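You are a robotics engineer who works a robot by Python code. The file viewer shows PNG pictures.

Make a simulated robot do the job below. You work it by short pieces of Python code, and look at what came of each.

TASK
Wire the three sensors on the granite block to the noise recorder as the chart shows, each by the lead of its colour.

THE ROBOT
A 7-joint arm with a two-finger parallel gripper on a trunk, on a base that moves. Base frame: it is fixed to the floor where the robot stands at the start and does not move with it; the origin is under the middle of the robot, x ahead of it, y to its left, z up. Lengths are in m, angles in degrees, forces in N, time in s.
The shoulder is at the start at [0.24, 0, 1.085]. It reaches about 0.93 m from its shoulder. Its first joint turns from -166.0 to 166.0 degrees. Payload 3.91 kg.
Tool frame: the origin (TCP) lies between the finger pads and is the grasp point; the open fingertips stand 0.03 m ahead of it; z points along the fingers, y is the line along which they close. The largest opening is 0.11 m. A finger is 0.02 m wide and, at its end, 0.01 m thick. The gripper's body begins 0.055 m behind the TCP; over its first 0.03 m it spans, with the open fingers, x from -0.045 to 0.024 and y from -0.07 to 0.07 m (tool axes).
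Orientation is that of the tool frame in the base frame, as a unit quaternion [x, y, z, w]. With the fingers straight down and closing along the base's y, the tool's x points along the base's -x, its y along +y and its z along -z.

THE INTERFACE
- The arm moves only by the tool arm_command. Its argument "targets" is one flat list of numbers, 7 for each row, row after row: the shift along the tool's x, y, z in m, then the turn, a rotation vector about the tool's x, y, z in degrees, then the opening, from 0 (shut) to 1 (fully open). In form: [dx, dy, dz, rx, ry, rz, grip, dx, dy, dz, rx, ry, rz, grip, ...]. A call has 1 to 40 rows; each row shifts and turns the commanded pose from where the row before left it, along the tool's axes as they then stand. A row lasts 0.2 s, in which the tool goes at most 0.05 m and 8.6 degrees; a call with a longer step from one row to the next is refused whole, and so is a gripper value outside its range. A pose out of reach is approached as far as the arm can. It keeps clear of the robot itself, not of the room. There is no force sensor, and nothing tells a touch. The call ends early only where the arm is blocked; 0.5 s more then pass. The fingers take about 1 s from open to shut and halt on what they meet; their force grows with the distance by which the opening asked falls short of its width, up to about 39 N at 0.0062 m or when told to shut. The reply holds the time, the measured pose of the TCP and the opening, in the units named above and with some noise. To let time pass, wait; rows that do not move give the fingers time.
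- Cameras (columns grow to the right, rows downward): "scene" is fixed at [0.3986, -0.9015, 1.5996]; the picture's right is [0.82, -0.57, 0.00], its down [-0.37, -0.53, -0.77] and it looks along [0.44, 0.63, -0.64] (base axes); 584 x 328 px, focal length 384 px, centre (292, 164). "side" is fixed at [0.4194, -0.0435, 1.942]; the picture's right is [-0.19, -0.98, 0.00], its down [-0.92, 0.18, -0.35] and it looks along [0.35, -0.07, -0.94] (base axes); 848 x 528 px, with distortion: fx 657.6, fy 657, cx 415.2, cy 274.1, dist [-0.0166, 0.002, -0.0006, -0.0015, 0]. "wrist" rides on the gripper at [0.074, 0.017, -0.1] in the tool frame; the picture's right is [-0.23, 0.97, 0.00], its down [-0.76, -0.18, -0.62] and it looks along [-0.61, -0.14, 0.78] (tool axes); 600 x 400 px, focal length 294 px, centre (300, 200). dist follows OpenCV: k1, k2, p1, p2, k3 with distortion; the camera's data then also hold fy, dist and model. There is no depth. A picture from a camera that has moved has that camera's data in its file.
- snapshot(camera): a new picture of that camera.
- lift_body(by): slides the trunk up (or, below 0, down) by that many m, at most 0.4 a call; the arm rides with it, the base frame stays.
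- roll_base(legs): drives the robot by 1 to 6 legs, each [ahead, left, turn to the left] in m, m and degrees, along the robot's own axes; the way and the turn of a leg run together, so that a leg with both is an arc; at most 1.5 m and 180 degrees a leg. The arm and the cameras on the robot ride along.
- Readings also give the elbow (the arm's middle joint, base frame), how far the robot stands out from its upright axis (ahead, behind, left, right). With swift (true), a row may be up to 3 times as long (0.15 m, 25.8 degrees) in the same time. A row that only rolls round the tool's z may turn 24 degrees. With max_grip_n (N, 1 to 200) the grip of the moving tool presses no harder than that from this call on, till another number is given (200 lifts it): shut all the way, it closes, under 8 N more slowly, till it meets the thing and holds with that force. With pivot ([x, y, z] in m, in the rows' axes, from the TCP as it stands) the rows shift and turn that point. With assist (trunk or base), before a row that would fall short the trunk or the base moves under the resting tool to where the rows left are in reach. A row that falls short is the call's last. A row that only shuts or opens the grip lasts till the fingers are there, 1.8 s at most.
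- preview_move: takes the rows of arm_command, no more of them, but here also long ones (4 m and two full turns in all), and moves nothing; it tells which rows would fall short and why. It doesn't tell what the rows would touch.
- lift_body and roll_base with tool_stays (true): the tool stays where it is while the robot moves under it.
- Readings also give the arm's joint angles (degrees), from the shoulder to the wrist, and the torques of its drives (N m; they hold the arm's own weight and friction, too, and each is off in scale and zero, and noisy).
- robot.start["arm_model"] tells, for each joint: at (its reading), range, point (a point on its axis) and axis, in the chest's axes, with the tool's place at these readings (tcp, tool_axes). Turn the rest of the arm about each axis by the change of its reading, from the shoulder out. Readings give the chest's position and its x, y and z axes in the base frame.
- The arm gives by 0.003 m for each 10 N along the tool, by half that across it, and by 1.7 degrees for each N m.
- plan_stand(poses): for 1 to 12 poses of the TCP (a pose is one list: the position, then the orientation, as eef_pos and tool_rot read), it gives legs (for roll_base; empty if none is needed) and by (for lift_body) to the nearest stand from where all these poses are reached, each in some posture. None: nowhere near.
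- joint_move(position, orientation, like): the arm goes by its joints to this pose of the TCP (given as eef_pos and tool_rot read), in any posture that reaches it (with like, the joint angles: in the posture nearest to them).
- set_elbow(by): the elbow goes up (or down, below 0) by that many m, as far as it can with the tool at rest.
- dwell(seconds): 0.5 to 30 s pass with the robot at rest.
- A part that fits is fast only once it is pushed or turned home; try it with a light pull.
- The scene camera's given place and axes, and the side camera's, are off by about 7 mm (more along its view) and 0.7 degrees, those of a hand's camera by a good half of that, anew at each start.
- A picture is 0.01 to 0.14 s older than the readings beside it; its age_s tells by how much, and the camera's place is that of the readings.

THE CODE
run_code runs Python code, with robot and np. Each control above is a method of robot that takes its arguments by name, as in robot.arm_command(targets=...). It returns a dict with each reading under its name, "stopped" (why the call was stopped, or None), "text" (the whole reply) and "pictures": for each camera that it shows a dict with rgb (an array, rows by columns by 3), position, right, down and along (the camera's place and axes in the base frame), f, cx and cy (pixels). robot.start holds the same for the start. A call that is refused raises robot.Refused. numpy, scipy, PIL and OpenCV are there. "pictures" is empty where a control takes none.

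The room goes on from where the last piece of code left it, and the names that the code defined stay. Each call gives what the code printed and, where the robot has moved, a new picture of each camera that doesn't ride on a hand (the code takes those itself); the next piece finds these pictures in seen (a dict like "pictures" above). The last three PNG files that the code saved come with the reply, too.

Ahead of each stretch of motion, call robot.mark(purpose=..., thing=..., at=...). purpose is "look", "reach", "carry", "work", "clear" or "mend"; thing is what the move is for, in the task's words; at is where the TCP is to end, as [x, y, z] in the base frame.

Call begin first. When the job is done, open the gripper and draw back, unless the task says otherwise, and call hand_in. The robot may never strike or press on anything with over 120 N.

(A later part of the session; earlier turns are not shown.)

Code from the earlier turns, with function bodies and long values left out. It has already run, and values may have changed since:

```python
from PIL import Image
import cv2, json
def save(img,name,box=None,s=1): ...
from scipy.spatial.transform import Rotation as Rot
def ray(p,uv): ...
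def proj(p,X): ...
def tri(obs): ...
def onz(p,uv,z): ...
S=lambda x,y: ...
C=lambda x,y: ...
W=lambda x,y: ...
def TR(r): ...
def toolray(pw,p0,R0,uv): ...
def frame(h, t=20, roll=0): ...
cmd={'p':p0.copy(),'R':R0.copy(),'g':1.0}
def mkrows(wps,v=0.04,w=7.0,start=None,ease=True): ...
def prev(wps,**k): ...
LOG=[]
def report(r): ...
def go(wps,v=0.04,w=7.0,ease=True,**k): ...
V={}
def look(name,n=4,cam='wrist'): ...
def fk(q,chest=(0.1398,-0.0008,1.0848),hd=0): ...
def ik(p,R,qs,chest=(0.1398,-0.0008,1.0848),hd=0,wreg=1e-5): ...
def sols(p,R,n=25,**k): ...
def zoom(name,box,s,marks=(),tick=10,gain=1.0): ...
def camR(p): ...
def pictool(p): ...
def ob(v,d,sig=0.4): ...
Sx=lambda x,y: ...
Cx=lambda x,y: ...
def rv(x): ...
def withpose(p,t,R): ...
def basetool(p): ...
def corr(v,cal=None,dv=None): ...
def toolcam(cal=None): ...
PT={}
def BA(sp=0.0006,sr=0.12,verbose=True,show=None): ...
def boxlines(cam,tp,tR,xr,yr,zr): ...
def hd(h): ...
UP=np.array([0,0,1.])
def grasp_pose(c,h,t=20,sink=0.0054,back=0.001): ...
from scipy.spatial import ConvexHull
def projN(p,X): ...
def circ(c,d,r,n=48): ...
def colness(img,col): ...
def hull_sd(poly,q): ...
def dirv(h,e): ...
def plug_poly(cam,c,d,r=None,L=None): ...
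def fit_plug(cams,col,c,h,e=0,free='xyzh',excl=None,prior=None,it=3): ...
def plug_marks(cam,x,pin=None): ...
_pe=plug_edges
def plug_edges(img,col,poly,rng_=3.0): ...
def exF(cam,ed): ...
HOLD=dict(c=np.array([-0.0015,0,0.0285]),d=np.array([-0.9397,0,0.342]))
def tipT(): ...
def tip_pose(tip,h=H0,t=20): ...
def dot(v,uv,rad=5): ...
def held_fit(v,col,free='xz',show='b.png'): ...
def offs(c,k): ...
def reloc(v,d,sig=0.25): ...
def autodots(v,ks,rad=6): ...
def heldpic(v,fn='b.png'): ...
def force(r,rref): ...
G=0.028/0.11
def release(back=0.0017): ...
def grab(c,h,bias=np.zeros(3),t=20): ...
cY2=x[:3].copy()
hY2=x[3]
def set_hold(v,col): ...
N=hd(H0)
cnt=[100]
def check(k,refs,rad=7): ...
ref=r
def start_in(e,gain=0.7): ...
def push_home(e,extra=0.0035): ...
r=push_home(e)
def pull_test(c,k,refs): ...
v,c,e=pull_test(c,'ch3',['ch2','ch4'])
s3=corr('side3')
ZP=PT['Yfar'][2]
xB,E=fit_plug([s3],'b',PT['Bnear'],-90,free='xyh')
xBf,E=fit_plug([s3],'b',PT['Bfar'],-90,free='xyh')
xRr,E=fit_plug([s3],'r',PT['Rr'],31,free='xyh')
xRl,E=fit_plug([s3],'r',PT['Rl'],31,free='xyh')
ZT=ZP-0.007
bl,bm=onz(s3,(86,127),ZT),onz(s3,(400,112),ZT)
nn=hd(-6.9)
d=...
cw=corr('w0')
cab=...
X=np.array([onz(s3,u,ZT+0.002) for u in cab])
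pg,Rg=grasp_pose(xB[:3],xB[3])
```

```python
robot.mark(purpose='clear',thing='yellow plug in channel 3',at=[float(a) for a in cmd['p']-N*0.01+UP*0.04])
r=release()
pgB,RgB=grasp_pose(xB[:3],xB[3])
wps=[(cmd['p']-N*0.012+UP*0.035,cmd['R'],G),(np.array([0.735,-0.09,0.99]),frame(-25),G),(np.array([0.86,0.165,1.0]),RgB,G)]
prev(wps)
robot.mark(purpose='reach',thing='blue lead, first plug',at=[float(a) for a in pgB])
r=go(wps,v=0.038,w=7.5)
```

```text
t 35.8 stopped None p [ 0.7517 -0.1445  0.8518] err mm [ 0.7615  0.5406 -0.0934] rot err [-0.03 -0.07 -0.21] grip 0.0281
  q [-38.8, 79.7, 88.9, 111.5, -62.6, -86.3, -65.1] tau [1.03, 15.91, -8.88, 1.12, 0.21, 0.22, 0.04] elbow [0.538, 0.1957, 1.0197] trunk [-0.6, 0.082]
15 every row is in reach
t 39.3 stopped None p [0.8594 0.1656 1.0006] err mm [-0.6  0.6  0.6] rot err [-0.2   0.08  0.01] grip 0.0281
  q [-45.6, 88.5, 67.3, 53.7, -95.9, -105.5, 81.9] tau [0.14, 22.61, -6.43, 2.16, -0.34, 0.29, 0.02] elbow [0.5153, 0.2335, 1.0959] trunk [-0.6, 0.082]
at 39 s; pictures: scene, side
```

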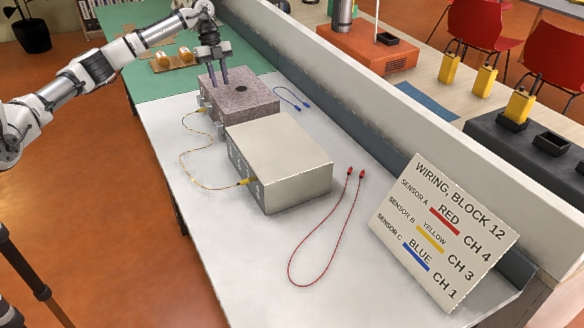

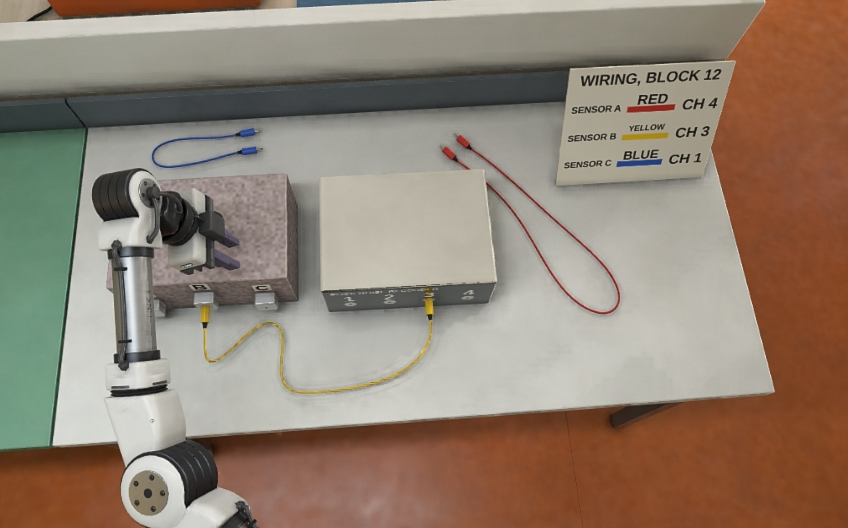

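```python
def roll(legs,**k):
    before=LOG[-1]; r=robot.roll_base(legs=legs,**k)
    x0,y0,h0=before['robot x, y, heading']; x1,y1,h1=r['robot x, y, heading']
    D=Rot.from_euler('z',h1-h0,degrees=True).as_matrix()
    cmd['p']=D@(cmd['p']-[x0,y0,0])+[x1,y1,0]; cmd['R']=D@cmd['R']
    report(r); print('base',r['robot x, y, heading'],r['chest position']); 
    if r['stopped']: print(r['text'])
    return r
assert LOG[-1]['stopped'] is None and LOG[-1]['eef_pos'][2]>0.99
r=roll([[0.28,0,0]])
look('b1',6); c=corr('b1'); zoom('b1',(0,0,600,400),2.5,plug_marks(c,xB)+plug_marks(c,xBf)).save('a.png')
```

```text
t 41.5 stopped None p [1.1369 0.1665 1.0008] err mm [-3.0237 -0.8153  0.8   ] rot err [-0.12  0.03 -0.12] grip 0.0281
  q [-45.7, 88.5, 67.4, 54.0, -95.8, -105.3, 81.6] tau [0.82, 22.78, -6.75, 1.94, -0.46, 0.2, 0.05] elbow [0.7917, 0.2364, 1.0948] trunk [-0.606, 0.076]
base [0.278, -0.0023, 0.2] [0.4182, 0.0011, 1.0915]
b1 cam in measured tool [ 0.0725  0.0173 -0.1001] in cmd tool [ 0.0715  0.0146 -0.1003] age 0.042
at 42 s; pictures: scene, side, a.png
```

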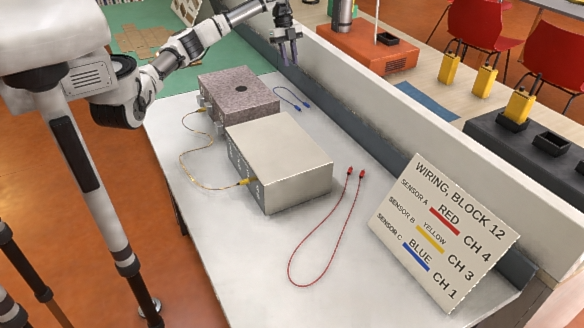

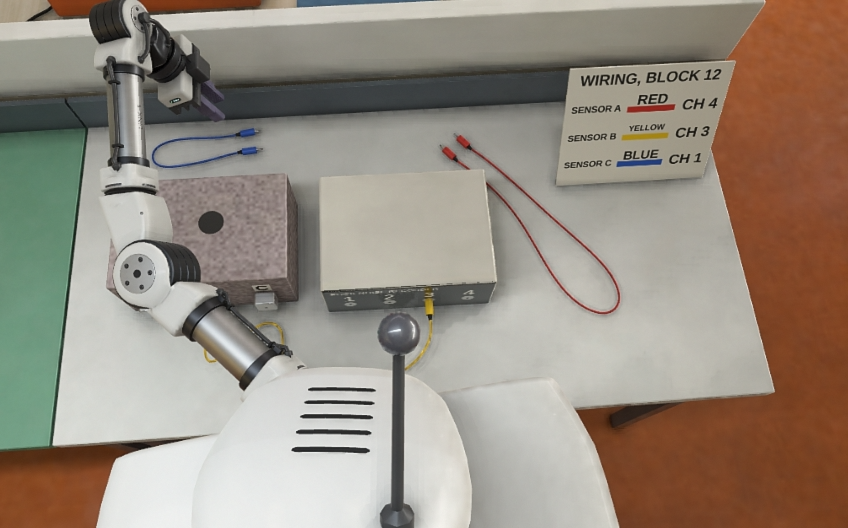

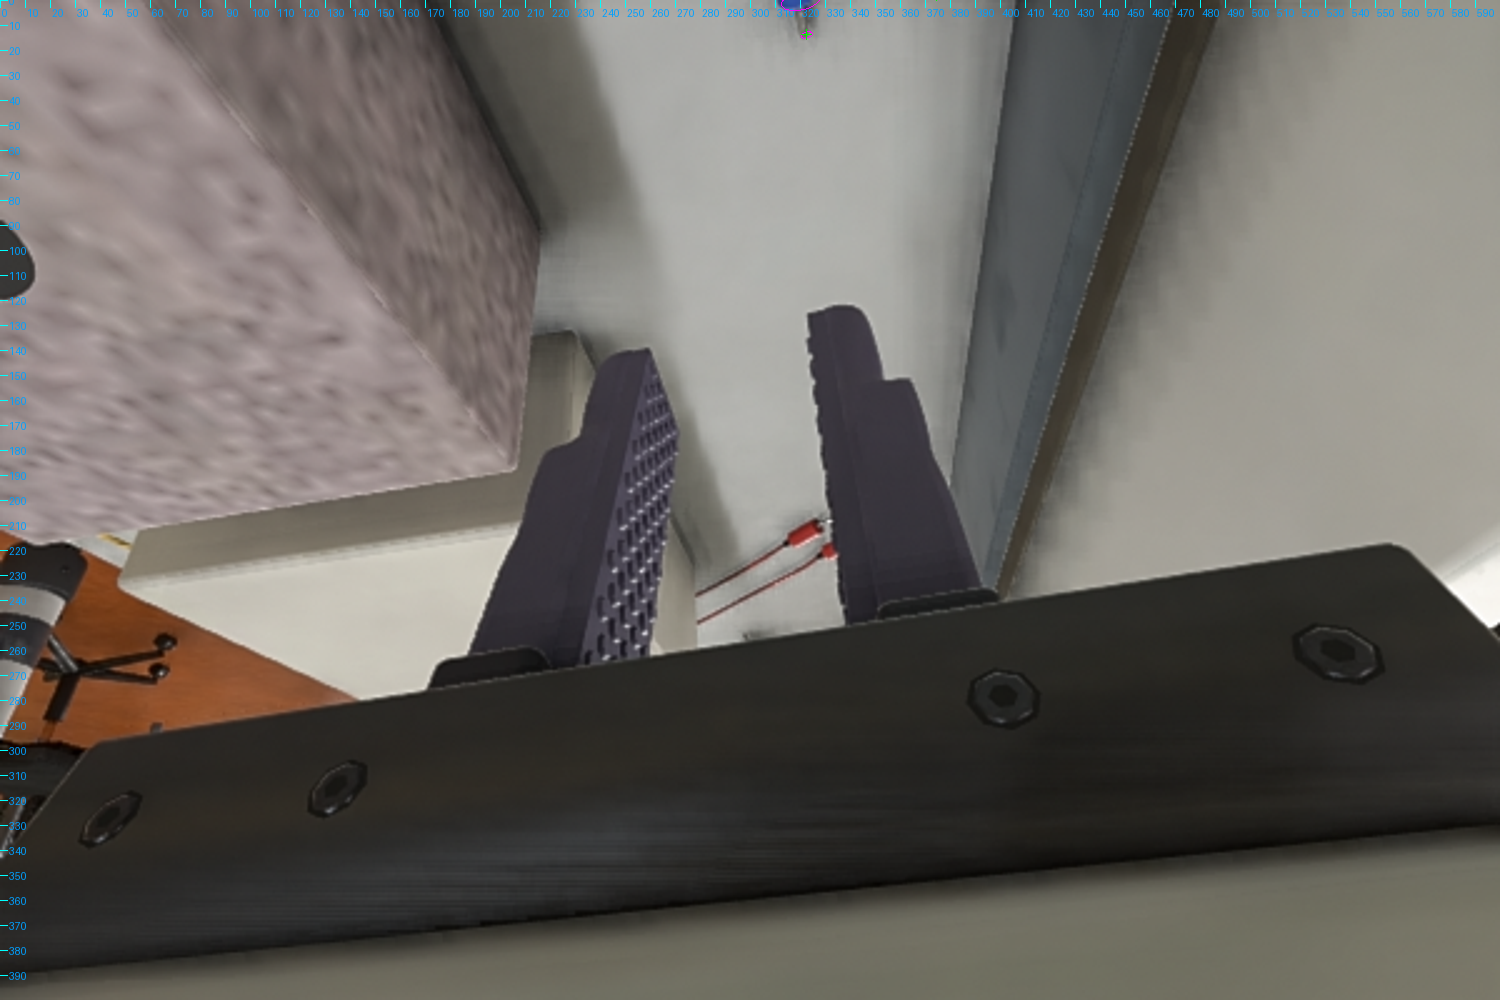

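```python
cmd['p']=c['tp'].copy(); cmd['R']=rv(0.5*Rot.from_matrix(c['tR']@cmd['R'].T).as_rotvec())@cmd['R']
wps=[(pgB+UP*0.035-hd(xB[3])*0.004,RgB,G)]
prev(wps+[(pgB,RgB,G)])
r=go(wps,v=0.03)
look('b2',6); c=corr('b2'); x,E=fit_plug([c],'b',xB[:3],xB[3],free='xyh'); x2,E=fit_plug([c],'b',x[:3],x[3],free='xyzh'); x3,E=fit_plug([c],'b',xBf[:3],xBf[3],free='xyzh')
zoom('b2',(200,0,520,260),4.5,plug_marks(c,x)+plug_marks(c,x3),gain=1.2).save('a.png')
```

```text
6 every row is in reach
t 43.4 stopped None p [1.1648 0.1559 0.8479] err mm [-0.8056 -1.645  -0.8453] rot err [-0.12  0.03  0.18] grip 0.0281
  q [-40.4, 77.3, 69.8, 45.4, -87.0, -95.2, 89.7] tau [0.28, 23.29, -5.77, 3.18, -0.36, 0.24, 0.01] elbow [0.8114, 0.2063, 1.0235] trunk [-0.6, 0.082]
b2 cam in measured tool [ 0.0737  0.0199 -0.1024] in cmd tool [ 0.0727  0.0189 -0.1009] age 0.028
plug [  1.1636   0.1419   0.7869 -90.8512   0.       0.007    0.028 ] n [159] med res 0.31
plug [  1.1643   0.1452   0.7901 -90.7548   0.       0.007    0.028 ] n [156] med res 0.1
plug [  1.2058   0.1455   0.7909 -87.6059   0.       0.007    0.028 ] n [163] med res 0.11
at 43 s; pictures: scene, side, a.png
```

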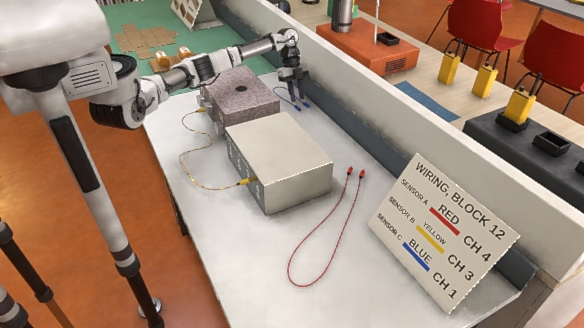

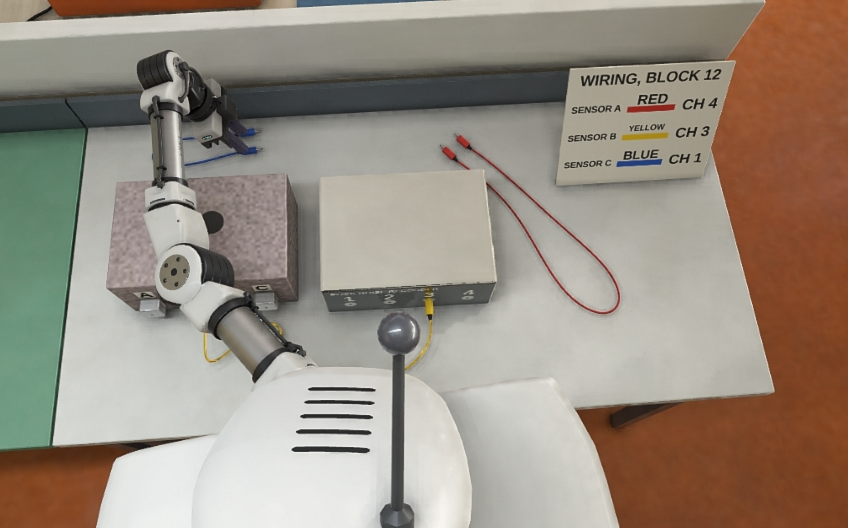

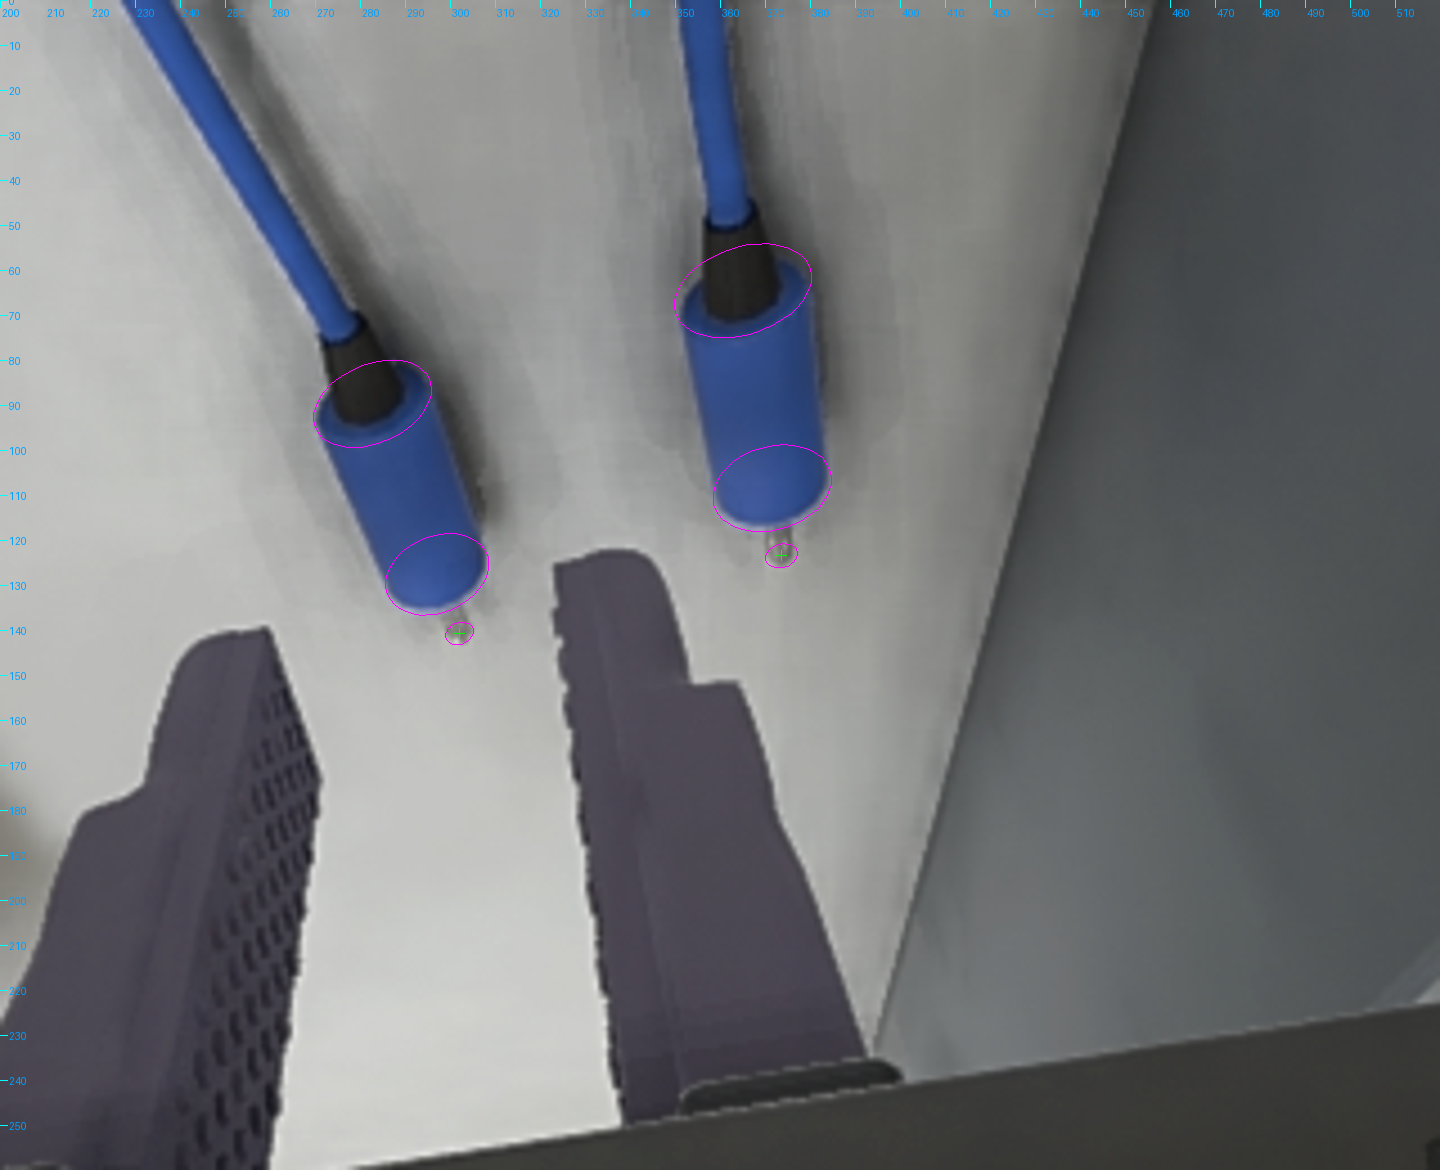

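```python
fit_plug([c],'b',xB[:3],-90.8,free='xyhrL'); fit_plug([c],'b',xBf[:3],-87.6,free='xyhrL')
cc=corr('w13'); fit_plug([cc],'y',cY2,hY2,free='xyhrL')
cb1=corr('b1')
im=Image.new('RGB',(1500,900)); 
im.paste(zoom('b1',(295,0,345,30),14,plug_marks(cb1,x),gain=1.2),(0,0)); im.paste(zoom('b1',(295,0,345,30),14,plug_marks(cb1,x2),gain=1.2),(750,0))
im.paste(zoom('b1',(185,165,235,197),14,[proj(cb1,PT['blk_tbr'])]),(0,440)); im.paste(zoom('b1',(305,195,355,227),14,[proj(cb1,xRl[:3]),proj(cb1,xRr[:3])]),(750,440));im.save('a.png')
zoom('b2',(0,0,600,400),2.5,[proj(c,PT['blk_tbr']),proj(c,xRl[:3]),proj(c,xRr[:3]),[proj(c,bl+(bm-bl)*s_) for s_ in np.linspace(0.4,1.2,10)]]).save('b.png')
g=V['b2']['rgb'].astype(float); print(g[90,345:388].round().T); g=V['w13']['rgb'].astype(float); print(g[112,275:313].round().T)
```

```text
plug [  1.1636   0.1419   0.7869 -90.7116   0.       0.0072   0.0276] n [161] med res 0.08
plug [  1.2064   0.1415   0.7869 -87.6409   0.       0.0072   0.0275] n [173] med res 0.1
plug [  0.6623  -0.2219   0.7868 -98.5377   0.       0.007    0.0272] n [160] med res 0.11
[[120. 118. 116. 116. 111. 110. 106. 102. 102. 101.  60.  44.  41.  40.  38.  37.  37.  36.  37.  36.  36.  36.  34.  34.  33.  33.  33.  32.  31.  30.  29.
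   29.  28.  29.  30.  32.  40.  56.  64.  72.  75.  78.  82.]
 [122. 120. 118. 117. 112. 112. 107. 103. 103. 106.  69.  58.  60.  61.  61.  60.  59.  59.  59.  59.  58.  58.  57.  56.  56.  56.  55.  55.  54.  53.  52.
   51.  50.  49.  50.  49.  53.  64.  67.  73.  76.  78.  82.]
 [123. 121. 119. 118. 113. 112. 108. 104. 108. 120. 100. 104. 113. 117. 118. 117. 117. 116. 116. 115. 115. 114. 113. 112. 112. 112. 111. 110. 109. 107. 106.
  104. 102. 101. 100.  94.  89.  86.  75.  74.  74.  76.  81.]]
[[104. 102. 103. 100.  99. 103. 122. 136. 141. 139. 139. 141. 142. 142. 144. 146. 148. 149. 151. 152. 153. 153. 156. 158. 160. 163. 166. 165. 164. 158. 153.
  143. 102.  79. 100. 102. 103. 109.]
 [103. 101. 102.  99.  97.  96. 106. 111. 112. 110. 110. 111. 112. 112. 114. 116. 117. 119. 120. 121. 122. 122. 125. 128. 129. 134. 136. 135. 134. 128. 125.
  121.  89.  74.  98. 100. 102. 108.]
 [ 99.  96.  98.  95.  91.  81.  72.  55.  40.  30.  28.  28.  28.  28.  29.  30.  29.  30.  30.  30.  31.  32.  36.  40.  45.  50.  52.  49.  46.  42.  48.
   64.  58.  62.  92.  95.  97. 102.]]
at 43 s; pictures: a.png, b.png
```

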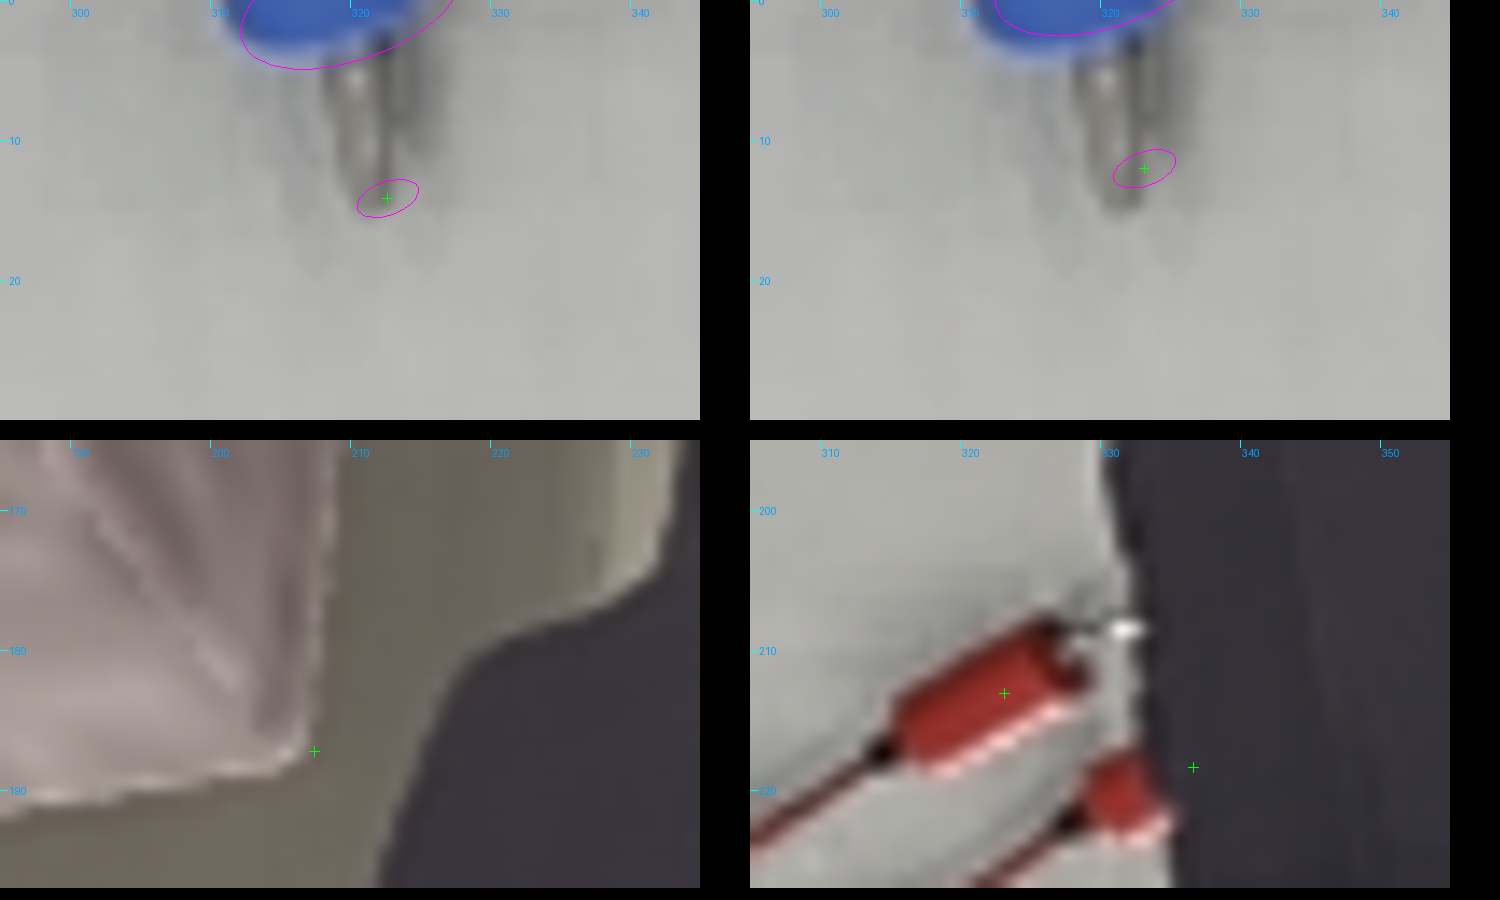

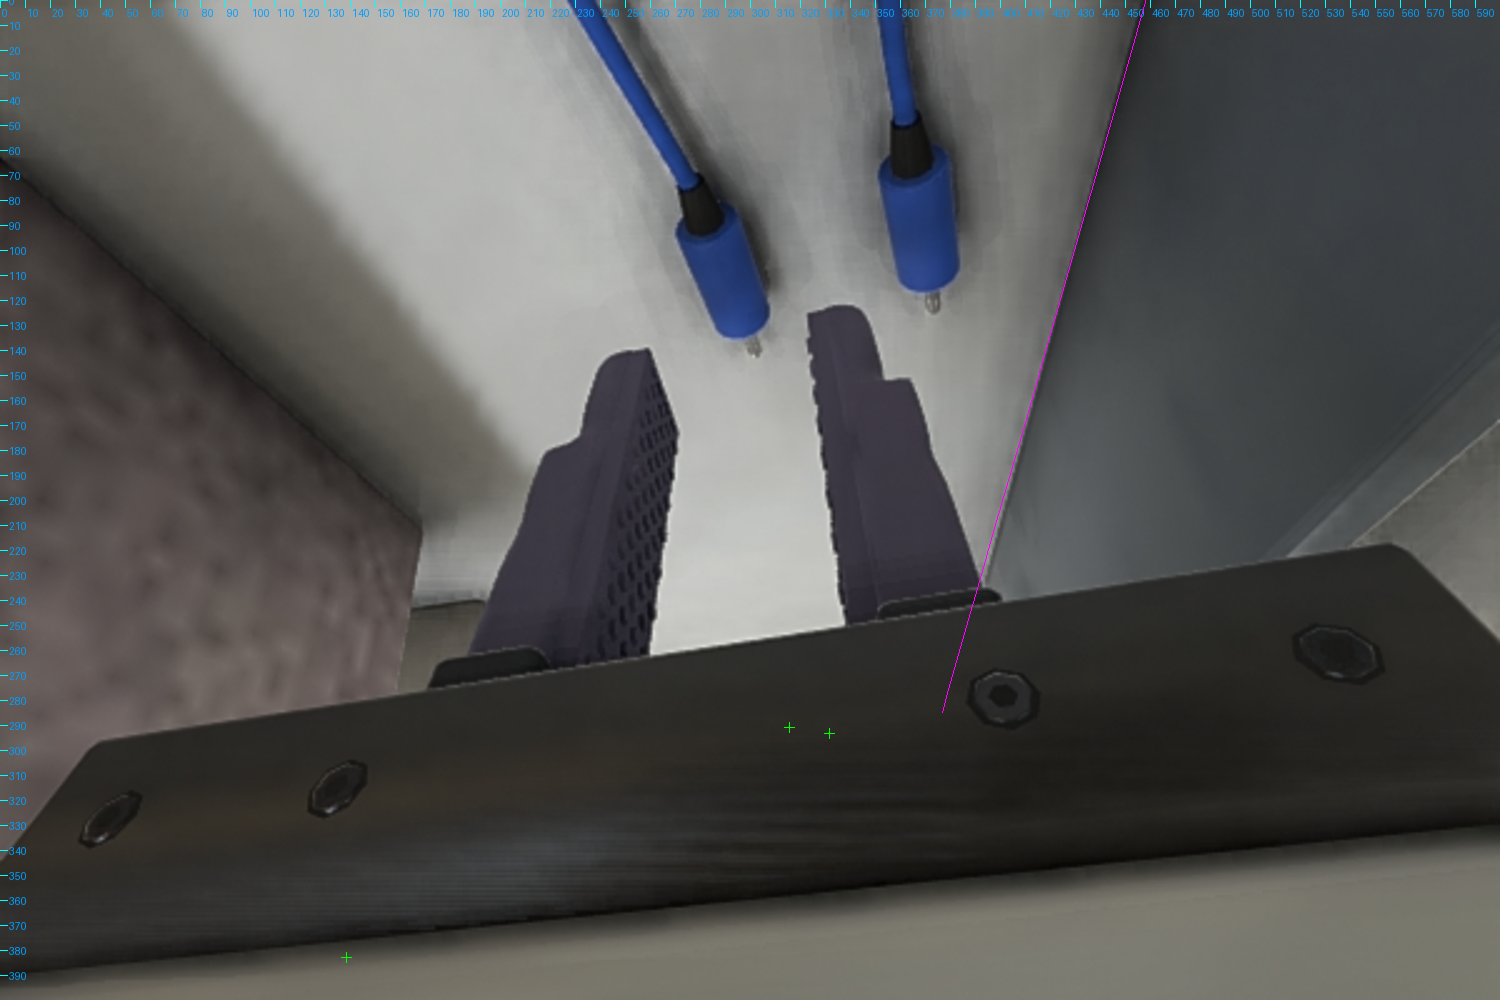

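```python
EO=dict(y=0.6,b=0.23,r=0.4)
def plug_edges(img,col,poly,rng_=3.0):
    e=_pe(img,col,poly,rng_); h=ConvexHull(poly); j=(e@h.equations[:,:2].T+h.equations[:,2]).argmax(1); return e+EO[col]*h.equations[j,:2]
fit_plug([c],'b',xB[:3],-90.8,free='xyhrL'); x,E=fit_plug([c],'b',xB[:3],-90.8,free='xyh')
b=c['tp']-cmd['p']; print(b)
cB1=x[:3].copy(); hB1=x[3]
r=grab(cB1,hB1,b*[0.8,0.8,0]+[0,0,0.0004])
look('b3',6); c=corr('b3')
x,E=fit_plug([c],'b',cB1,hB1,free='xyh',excl=exF); print('in tool',c['tR'].T@(x[:3]-c['tp']),c['tR'].T@dirv(x[3],x[4]))
HOLD['c']=c['tR'].T@(x[:3]-c['tp']); set_hold('b3','b'); heldpic('b3')
```

```text
plug [  1.1636   0.1419   0.7869 -90.7263   0.       0.007    0.0275] n [158] med res 0.09
plug [  1.1636   0.1421   0.7869 -90.7313   0.       0.007    0.028 ] n [158] med res 0.1
[ 0.0005 -0.0011  0.0002]
t 45.2 stopped None p [1.1631 0.1535 0.8134] err mm [-0.2366 -1.0633  0.3547] rot err [-0.03  0.14 -0.36] grip 0.0124
  q [-40.9, 74.0, 70.1, 46.4, -84.9, -92.3, 88.2] tau [0.73, 23.07, -5.98, 3.25, -0.44, 0.15, 0.05] elbow [0.8017, 0.2066, 1.0028] trunk [-0.6, 0.082]
b3 cam in measured tool [ 0.0748  0.0192 -0.1005] in cmd tool [ 0.0736  0.0198 -0.1004] age 0.048
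plug [  1.1641   0.143    0.7869 -90.9651   0.       0.007    0.028 ] n [84] med res 0.18
in tool [-0.0014  0.      0.0287] [-0.9396  0.0019  0.3423]
plug [ 0.0111  0.     -0.0264 -0.4991 -1.9572  0.007   0.028 ] n [83] med res 0.09
held c [-0.0014  0.      0.0286] h,e [-0.4991 -1.9572] tip [-0.0255 -0.0002  0.0383] prev tip [-0.0257 -0.0001  0.038 ]
at 45 s; pictures: scene, side, b.png
```

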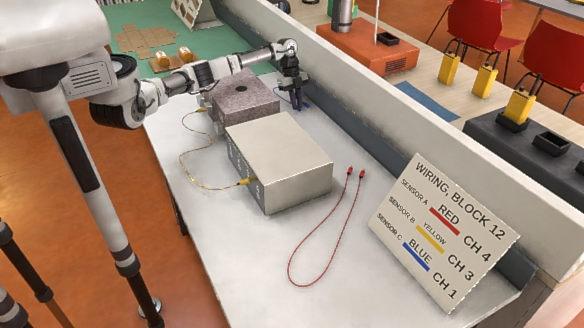

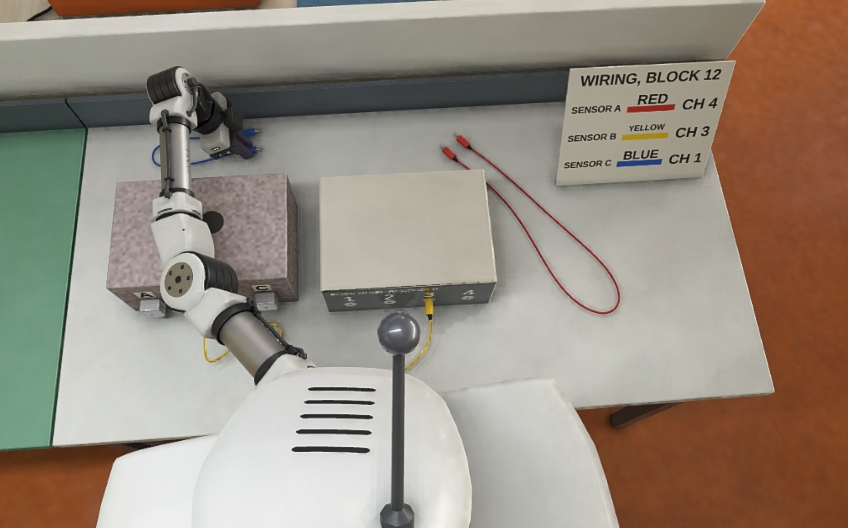

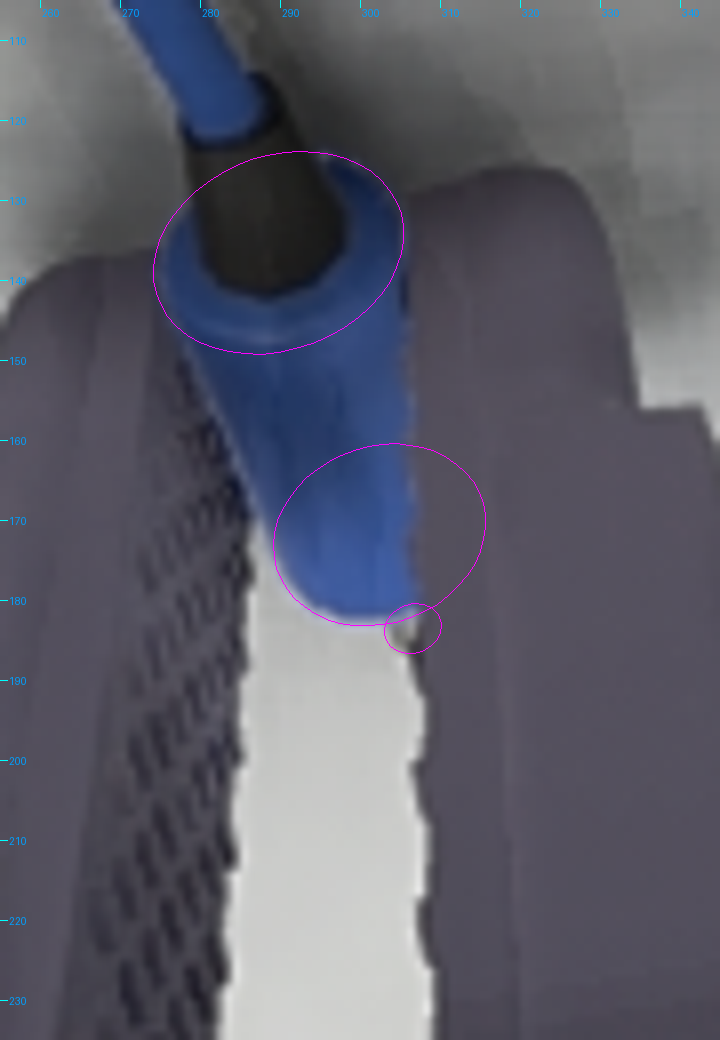

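```python
def cpose(c,h,t):
    R=frame(h,t); return np.array(c)-R@HOLD['c'],R
c_now=cmd['p']+cmd['R']@HOLD['c']
wps=[(cmd['p']+[-0.004,0,0.10],cmd['R'],0),(*cpose([1.15,0.15,1.08],-70,28),0),(*cpose([1.15,0.13,1.25],-40,45),0),(*cpose([1.11,0.10,1.39],-25,58),0)]
prev(wps,v=0.035)
q=np.array(LOG[-1]['joint angles']); ch=LOG[-1]['chest position']
for w_ in wps:
    q,e_=ik(w_[0],w_[1],q,chest=ch); print(q.round(0),round(e_,4),fk(q,ch)[2][3],fk(q,ch)[2][5])
ch=(0.14,0,1.085)
for cc_,h_,t_ in [([0.72,-0.06,1.3],-20,55),([0.72,-0.06,1.2],-20,45),([0.72,0.02,1.05],-15,30),([0.74,0.1,0.92],-10,20)]:
    q,e_=ik(*cpose(cc_,h_,t_),q,chest=ch); print(q.round(0),round(e_,4),fk(q,ch)[2][3],fk(q,ch)[2][5])
```

```text
19 every row is in reach
[ -43.   81.   67.   51.  -88. -100.   83.] 0.0 [0.8034 0.2193 1.047 ] [1.1603 0.2247 1.1057]
[ -46.   92.   56.   54.  -97. -105.   57.] 0.0 [0.7877 0.2401 1.1263] [1.1121 0.2543 1.2855]
[-52.  99.  45.  66. -97. -92.  19.] 0.0 [0.7571 0.2613 1.1699] [1.0227 0.2368 1.4142]
[-55. 107.  39.  74. -92. -85.  -4.] 0.0 [0.7296 0.2641 1.2222] [0.9298 0.184  1.5126]
[-58. 106.  41. 112. -88. -87. -43.] 0.0 [0.4411 0.2733 1.2103] [0.5394 0.0056 1.4328]
[-58. 101.  49. 119. -89. -88. -45.] 0.0 [0.4453 0.283  1.1776] [ 0.5638 -0.0033  1.3642]
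[-67.  92.  63. 123. -86. -89. -41.] 0.0 [0.4086 0.319  1.111 ] [0.606  0.0505 1.2516]
[-72.  84.  78. 117. -79. -87. -33.] 0.0 [0.3828 0.3311 1.0562] [0.66  0.114 1.139]
at 45 s; pictures: scene, side
```

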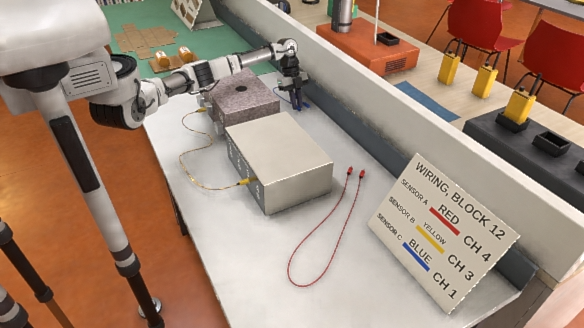

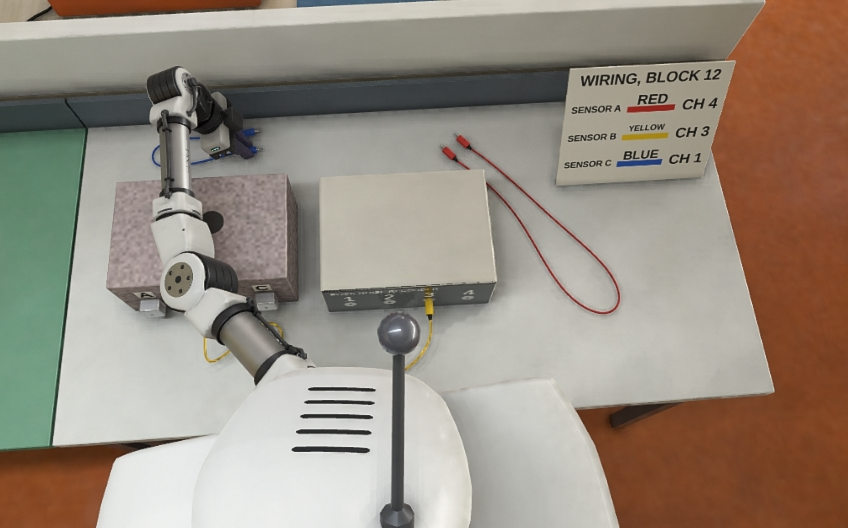

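```python
wps=[(cmd['p']+[-0.004,0,0.10],cmd['R'],0),(*cpose([1.155,0.15,1.08],-70,28),0),(*cpose([1.165,0.13,1.25],-40,45),0),(*cpose([1.14,0.10,1.39],-25,58),0)]
robot.mark(purpose='carry',thing='blue lead, first plug to sensor C',at=[float(a) for a in tip_pose(PT['sC']+N*0.012,-6.6)[0]])
r=go(wps,v=0.032)
look('scene4',3,'scene'); look('side4',3,'side'); look('b4',2)
zoom('scene4',(200,0,380,170),6).save('a.png'); zoom('side4',(100,0,400,300),3.5).save('b.png')
```

```text
t 49.7 stopped None p [1.117  0.1093 1.4039] err mm [-0.3567 -1.2498 -0.0385] rot err [-0.17  0.08  0.07] grip 0.0124
  q [-51.0, 109.1, 40.6, 66.3, -91.5, -84.0, 0.0] tau [0.4, 18.82, -6.05, 0.78, 0.01, 1.21, 0.04] elbow [0.7433, 0.2426, 1.2278] trunk [-0.6, 0.082]
b4 cam in measured tool [ 0.0745  0.0186 -0.0997] in cmd tool [ 0.0745  0.0171 -0.0995] age 0.05
at 50 s; pictures: scene, side, a.png, b.png
```

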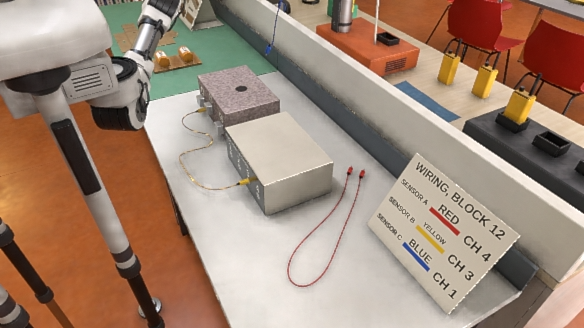

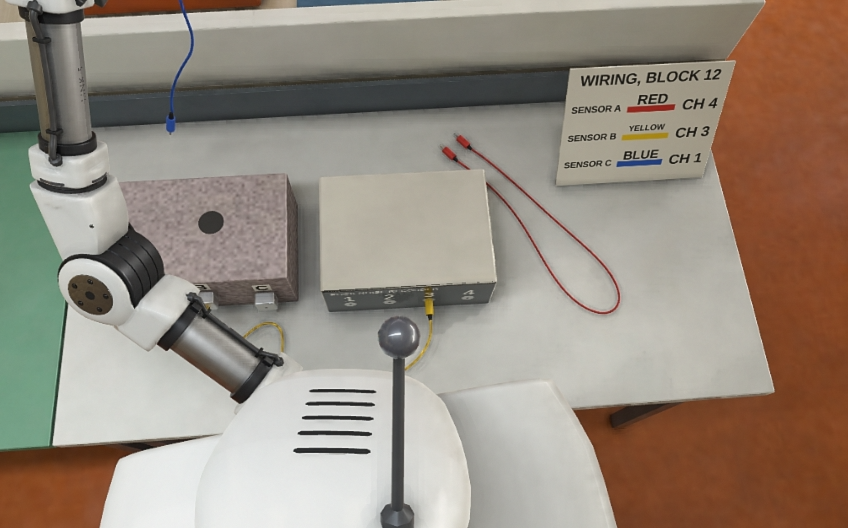

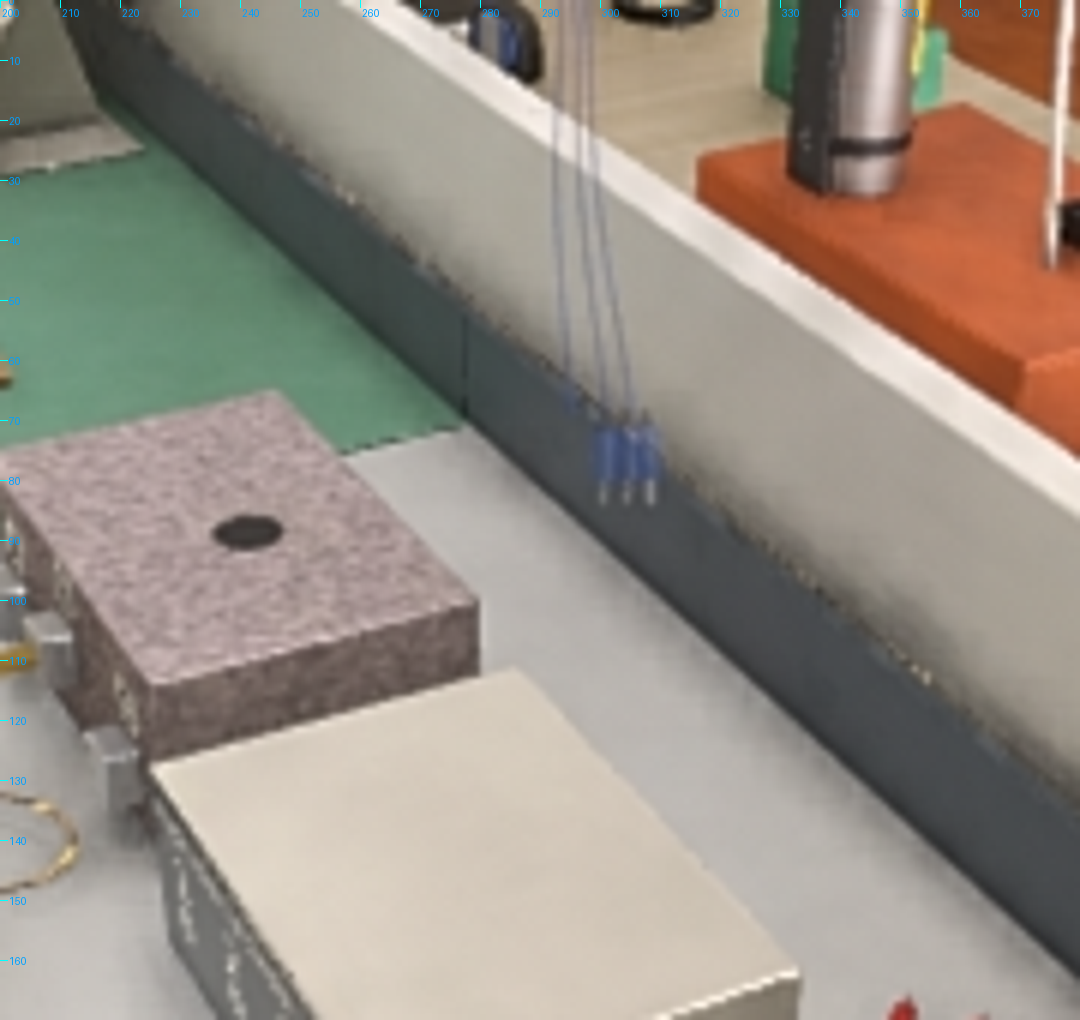

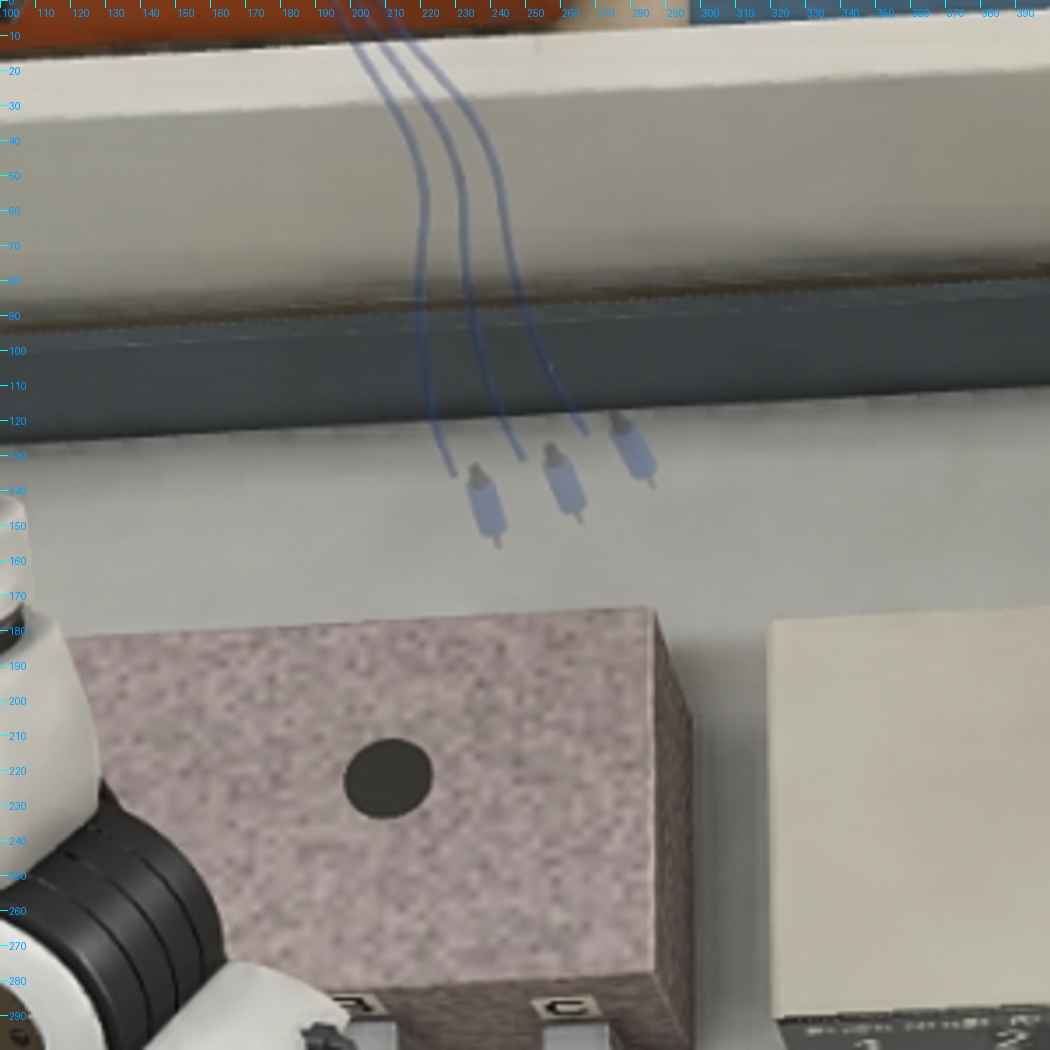

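```python
import time
def blob(p,col,ref=None,thr=35,minA=10):
    m=colness(p['rgb'],col)>thr
    if ref is not None: m&=~cv2.dilate((colness(ref,col)>thr-12).astype(np.uint8),np.ones((3,3))).astype(bool)
    k=3 if p['rgb'].shape[1]<700 else 4
    m=cv2.morphologyEx(m.astype(np.uint8),cv2.MORPH_OPEN,np.ones((k,k)))
    n,lab,st,cen=cv2.connectedComponentsWithStats(m)
    return [(cen[i]+0.5,st[i,4]) for i in np.argsort(-st[1:,4])+1 if st[i,4]>=minA]
print(tri([(corr('side4'),(171,125)),(corr('scene4'),(269,49))]))
def track(col,n=12,z=None):
    out=[]
    for i in range(n):
        r=robot.snapshot(camera='side'); p=r['pictures']['side']; b=blob(p,col,V['side0']['rgb'])
        if b: out.append(onz(corr(p),b[0][0],z)); print(b[0][0].round(1),out[-1])
    return np.array(out)
T=track('b',16,0.97)
```

```text
(array([1.09  , 0.2265, 1.017 ]), [0.0021, 0.0021])
[279.4  84.4] [1.1718 0.0476 0.97  ]
[292.1  88.2] [1.1598 0.0264 0.97  ]
[294.4  91.8] [1.1515 0.0233 0.97  ]
[294.4 100.5] [1.1334 0.0256 0.97  ]
[289.4 111.1] [1.1131 0.0367 0.97  ]
[280.4 123. ] [1.0917 0.0548 0.97  ]
[259.9 139.1] [1.0659 0.0929 0.97  ]
[241.3 144.2] [1.0616 0.125  0.97  ]
[224.  148.4] [1.0585 0.1546 0.97  ]
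[208.3 150.7] [1.0587 0.1812 0.97  ]
[195.8 148.7] [1.0666 0.2017 0.97  ]
[188.6 145.7] [1.0746 0.2134 0.97  ]
[187.2 132.4] [1.1015 0.214  0.97  ]
[191.7 126.1] [1.1127 0.2055 0.97  ]
[201.3 116.5] [1.1293 0.1879 0.97  ]
[213.9 107.5] [1.1439 0.165  0.97  ]
at 54 s; pictures: none, as the robot has not moved
```

```python
r=robot.snapshot(camera='side'); print(r['taken'],r['text'])
r=roll([[-0.28,0,0]])
def track2(col,n,z):
    out=[]
    for i in range(n):
        cam='scene'; t0=time.time()
        r=robot.snapshot(camera=cam); p=r['pictures'][cam]; b=blob(p,col,V['scene0']['rgb'],minA=8)
        if b: X=onz(corr(p),b[0][0],z); out.append([t0,p['age_s'],*X]); print(r['taken'],round(t0%100,2),p['age_s'],b[0][0].round(1),b[0][1],X)
    return np.array(out)
T=track2('b',16,0.975)
```

```text
taken
t 59.8 stopped None p [0.8348 0.1072 1.4041] err mm [ 0.4545 -4.0209  0.1615] rot err [-0.16  0.07  0.02] grip 0.0124
  q [-50.9, 109.2, 40.6, 66.2, -91.5, -84.0, 0.1] tau [0.56, 18.97, -5.91, 0.89, -0.03, 1.17, 0.0] elbow [0.462, 0.2426, 1.2278] trunk [-0.6, 0.083]
base [-0.0049, 0.0013, -0.0] [0.1371, -0.0007, 1.0852]
 55.06 0.039 [237.8  74.2] 21 [0.9431 0.1942 0.975 ]
 55.81 0.033 [243.  76.] 28 [0.9516 0.1728 0.975 ]
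 56.4 0.049 [244.5  77. ] 30 [0.9523 0.1636 0.975 ]
 57.02 0.033 [245.1  80.5] 23 [0.9418 0.1412 0.975 ]
 57.67 0.05 [244.8  83.2] 27 [0.9319 0.1253 0.975 ]
 58.58 0.043 [241.2  87.7] 37 [0.907  0.1051 0.975 ]
 59.42 0.026 [234.7  91.3] 38 [0.8783 0.0962 0.975 ]
 60.64 0.02 [226.3  95.6] 39 [0.8437 0.0877 0.975 ]
 61.65 0.027 [221.1  97.3] 34 [0.8252 0.0873 0.975 ]
 62.83 0.043 [216.   98.1] 31 [0.8099 0.0916 0.975 ]
 63.45 0.037 [205.5  99. ] 46 [0.7804 0.1051 0.975 ]
 64.81 0.02 [196.3  97.9] 44 [0.7594 0.1271 0.975 ]
 65.69 0.037 [192.   97.5] 36 [0.7493 0.1371 0.975 ]
 66.29 0.02 [185.8  94.5] 42 [0.7406 0.1652 0.975 ]
 66.87 0.037 [183.7  93. ] 33 [0.7387 0.1775 0.975 ]
 67.62 0.021 [182.6  90.6] 37 [0.742  0.1942 0.975 ]
at 61 s; pictures: scene, side
```

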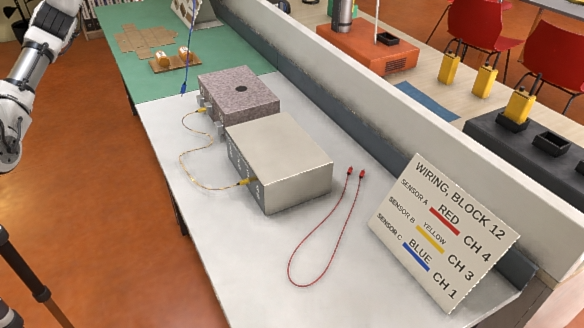

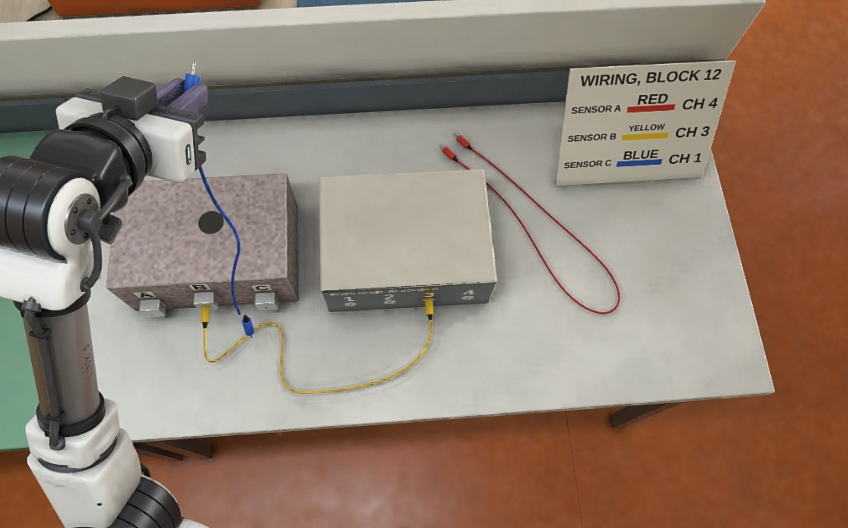

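```python
r=robot.dwell(seconds=12); report(r)
def track3(col,n,z):
    ims=[robot.snapshot(camera='scene')['pictures']['scene'] for i in range(n)]; out=[]
    for p in ims:
        b=blob(p,col,V['scene0']['rgb'],minA=8)
        if b: out.append(onz(corr(p),b[0][0],z))
    out=np.array(out); print(out[:,:2].T.round(3)); print('mid',(out.max(0)+out.min(0))/2,'amp',(out.max(0)-out.min(0))/2); return out
T=track3('b',22,0.975)
```

```text
t 75.7 stopped None p [0.8345 0.1072 1.4039] err mm [ 0.1545 -4.0209 -0.0385] rot err [-0.16  0.07  0.02] grip 0.0124
  q [-50.9, 109.2, 40.6, 66.2, -91.5, -84.0, 0.1] tau [0.78, 18.86, -5.86, 0.68, -0.07, 1.17, 0.04] elbow [0.462, 0.2426, 1.2278] trunk [-0.6, 0.083]
[[0.813 0.824 0.842 0.851 0.859 0.875 0.879 0.891 0.892 0.892 0.891 0.886 0.88  0.875 0.86  0.852 0.833 0.825 0.816 0.801 0.793 0.783]
 [0.167 0.171 0.171 0.169 0.163 0.165 0.162 0.162 0.16  0.154 0.149 0.144 0.138 0.136 0.133 0.133 0.131 0.13  0.132 0.139 0.138 0.147]]
mid [0.8377 0.1506 0.975 ] amp [0.0544 0.0205 0.    ]
at 77 s; pictures: scene, side
```

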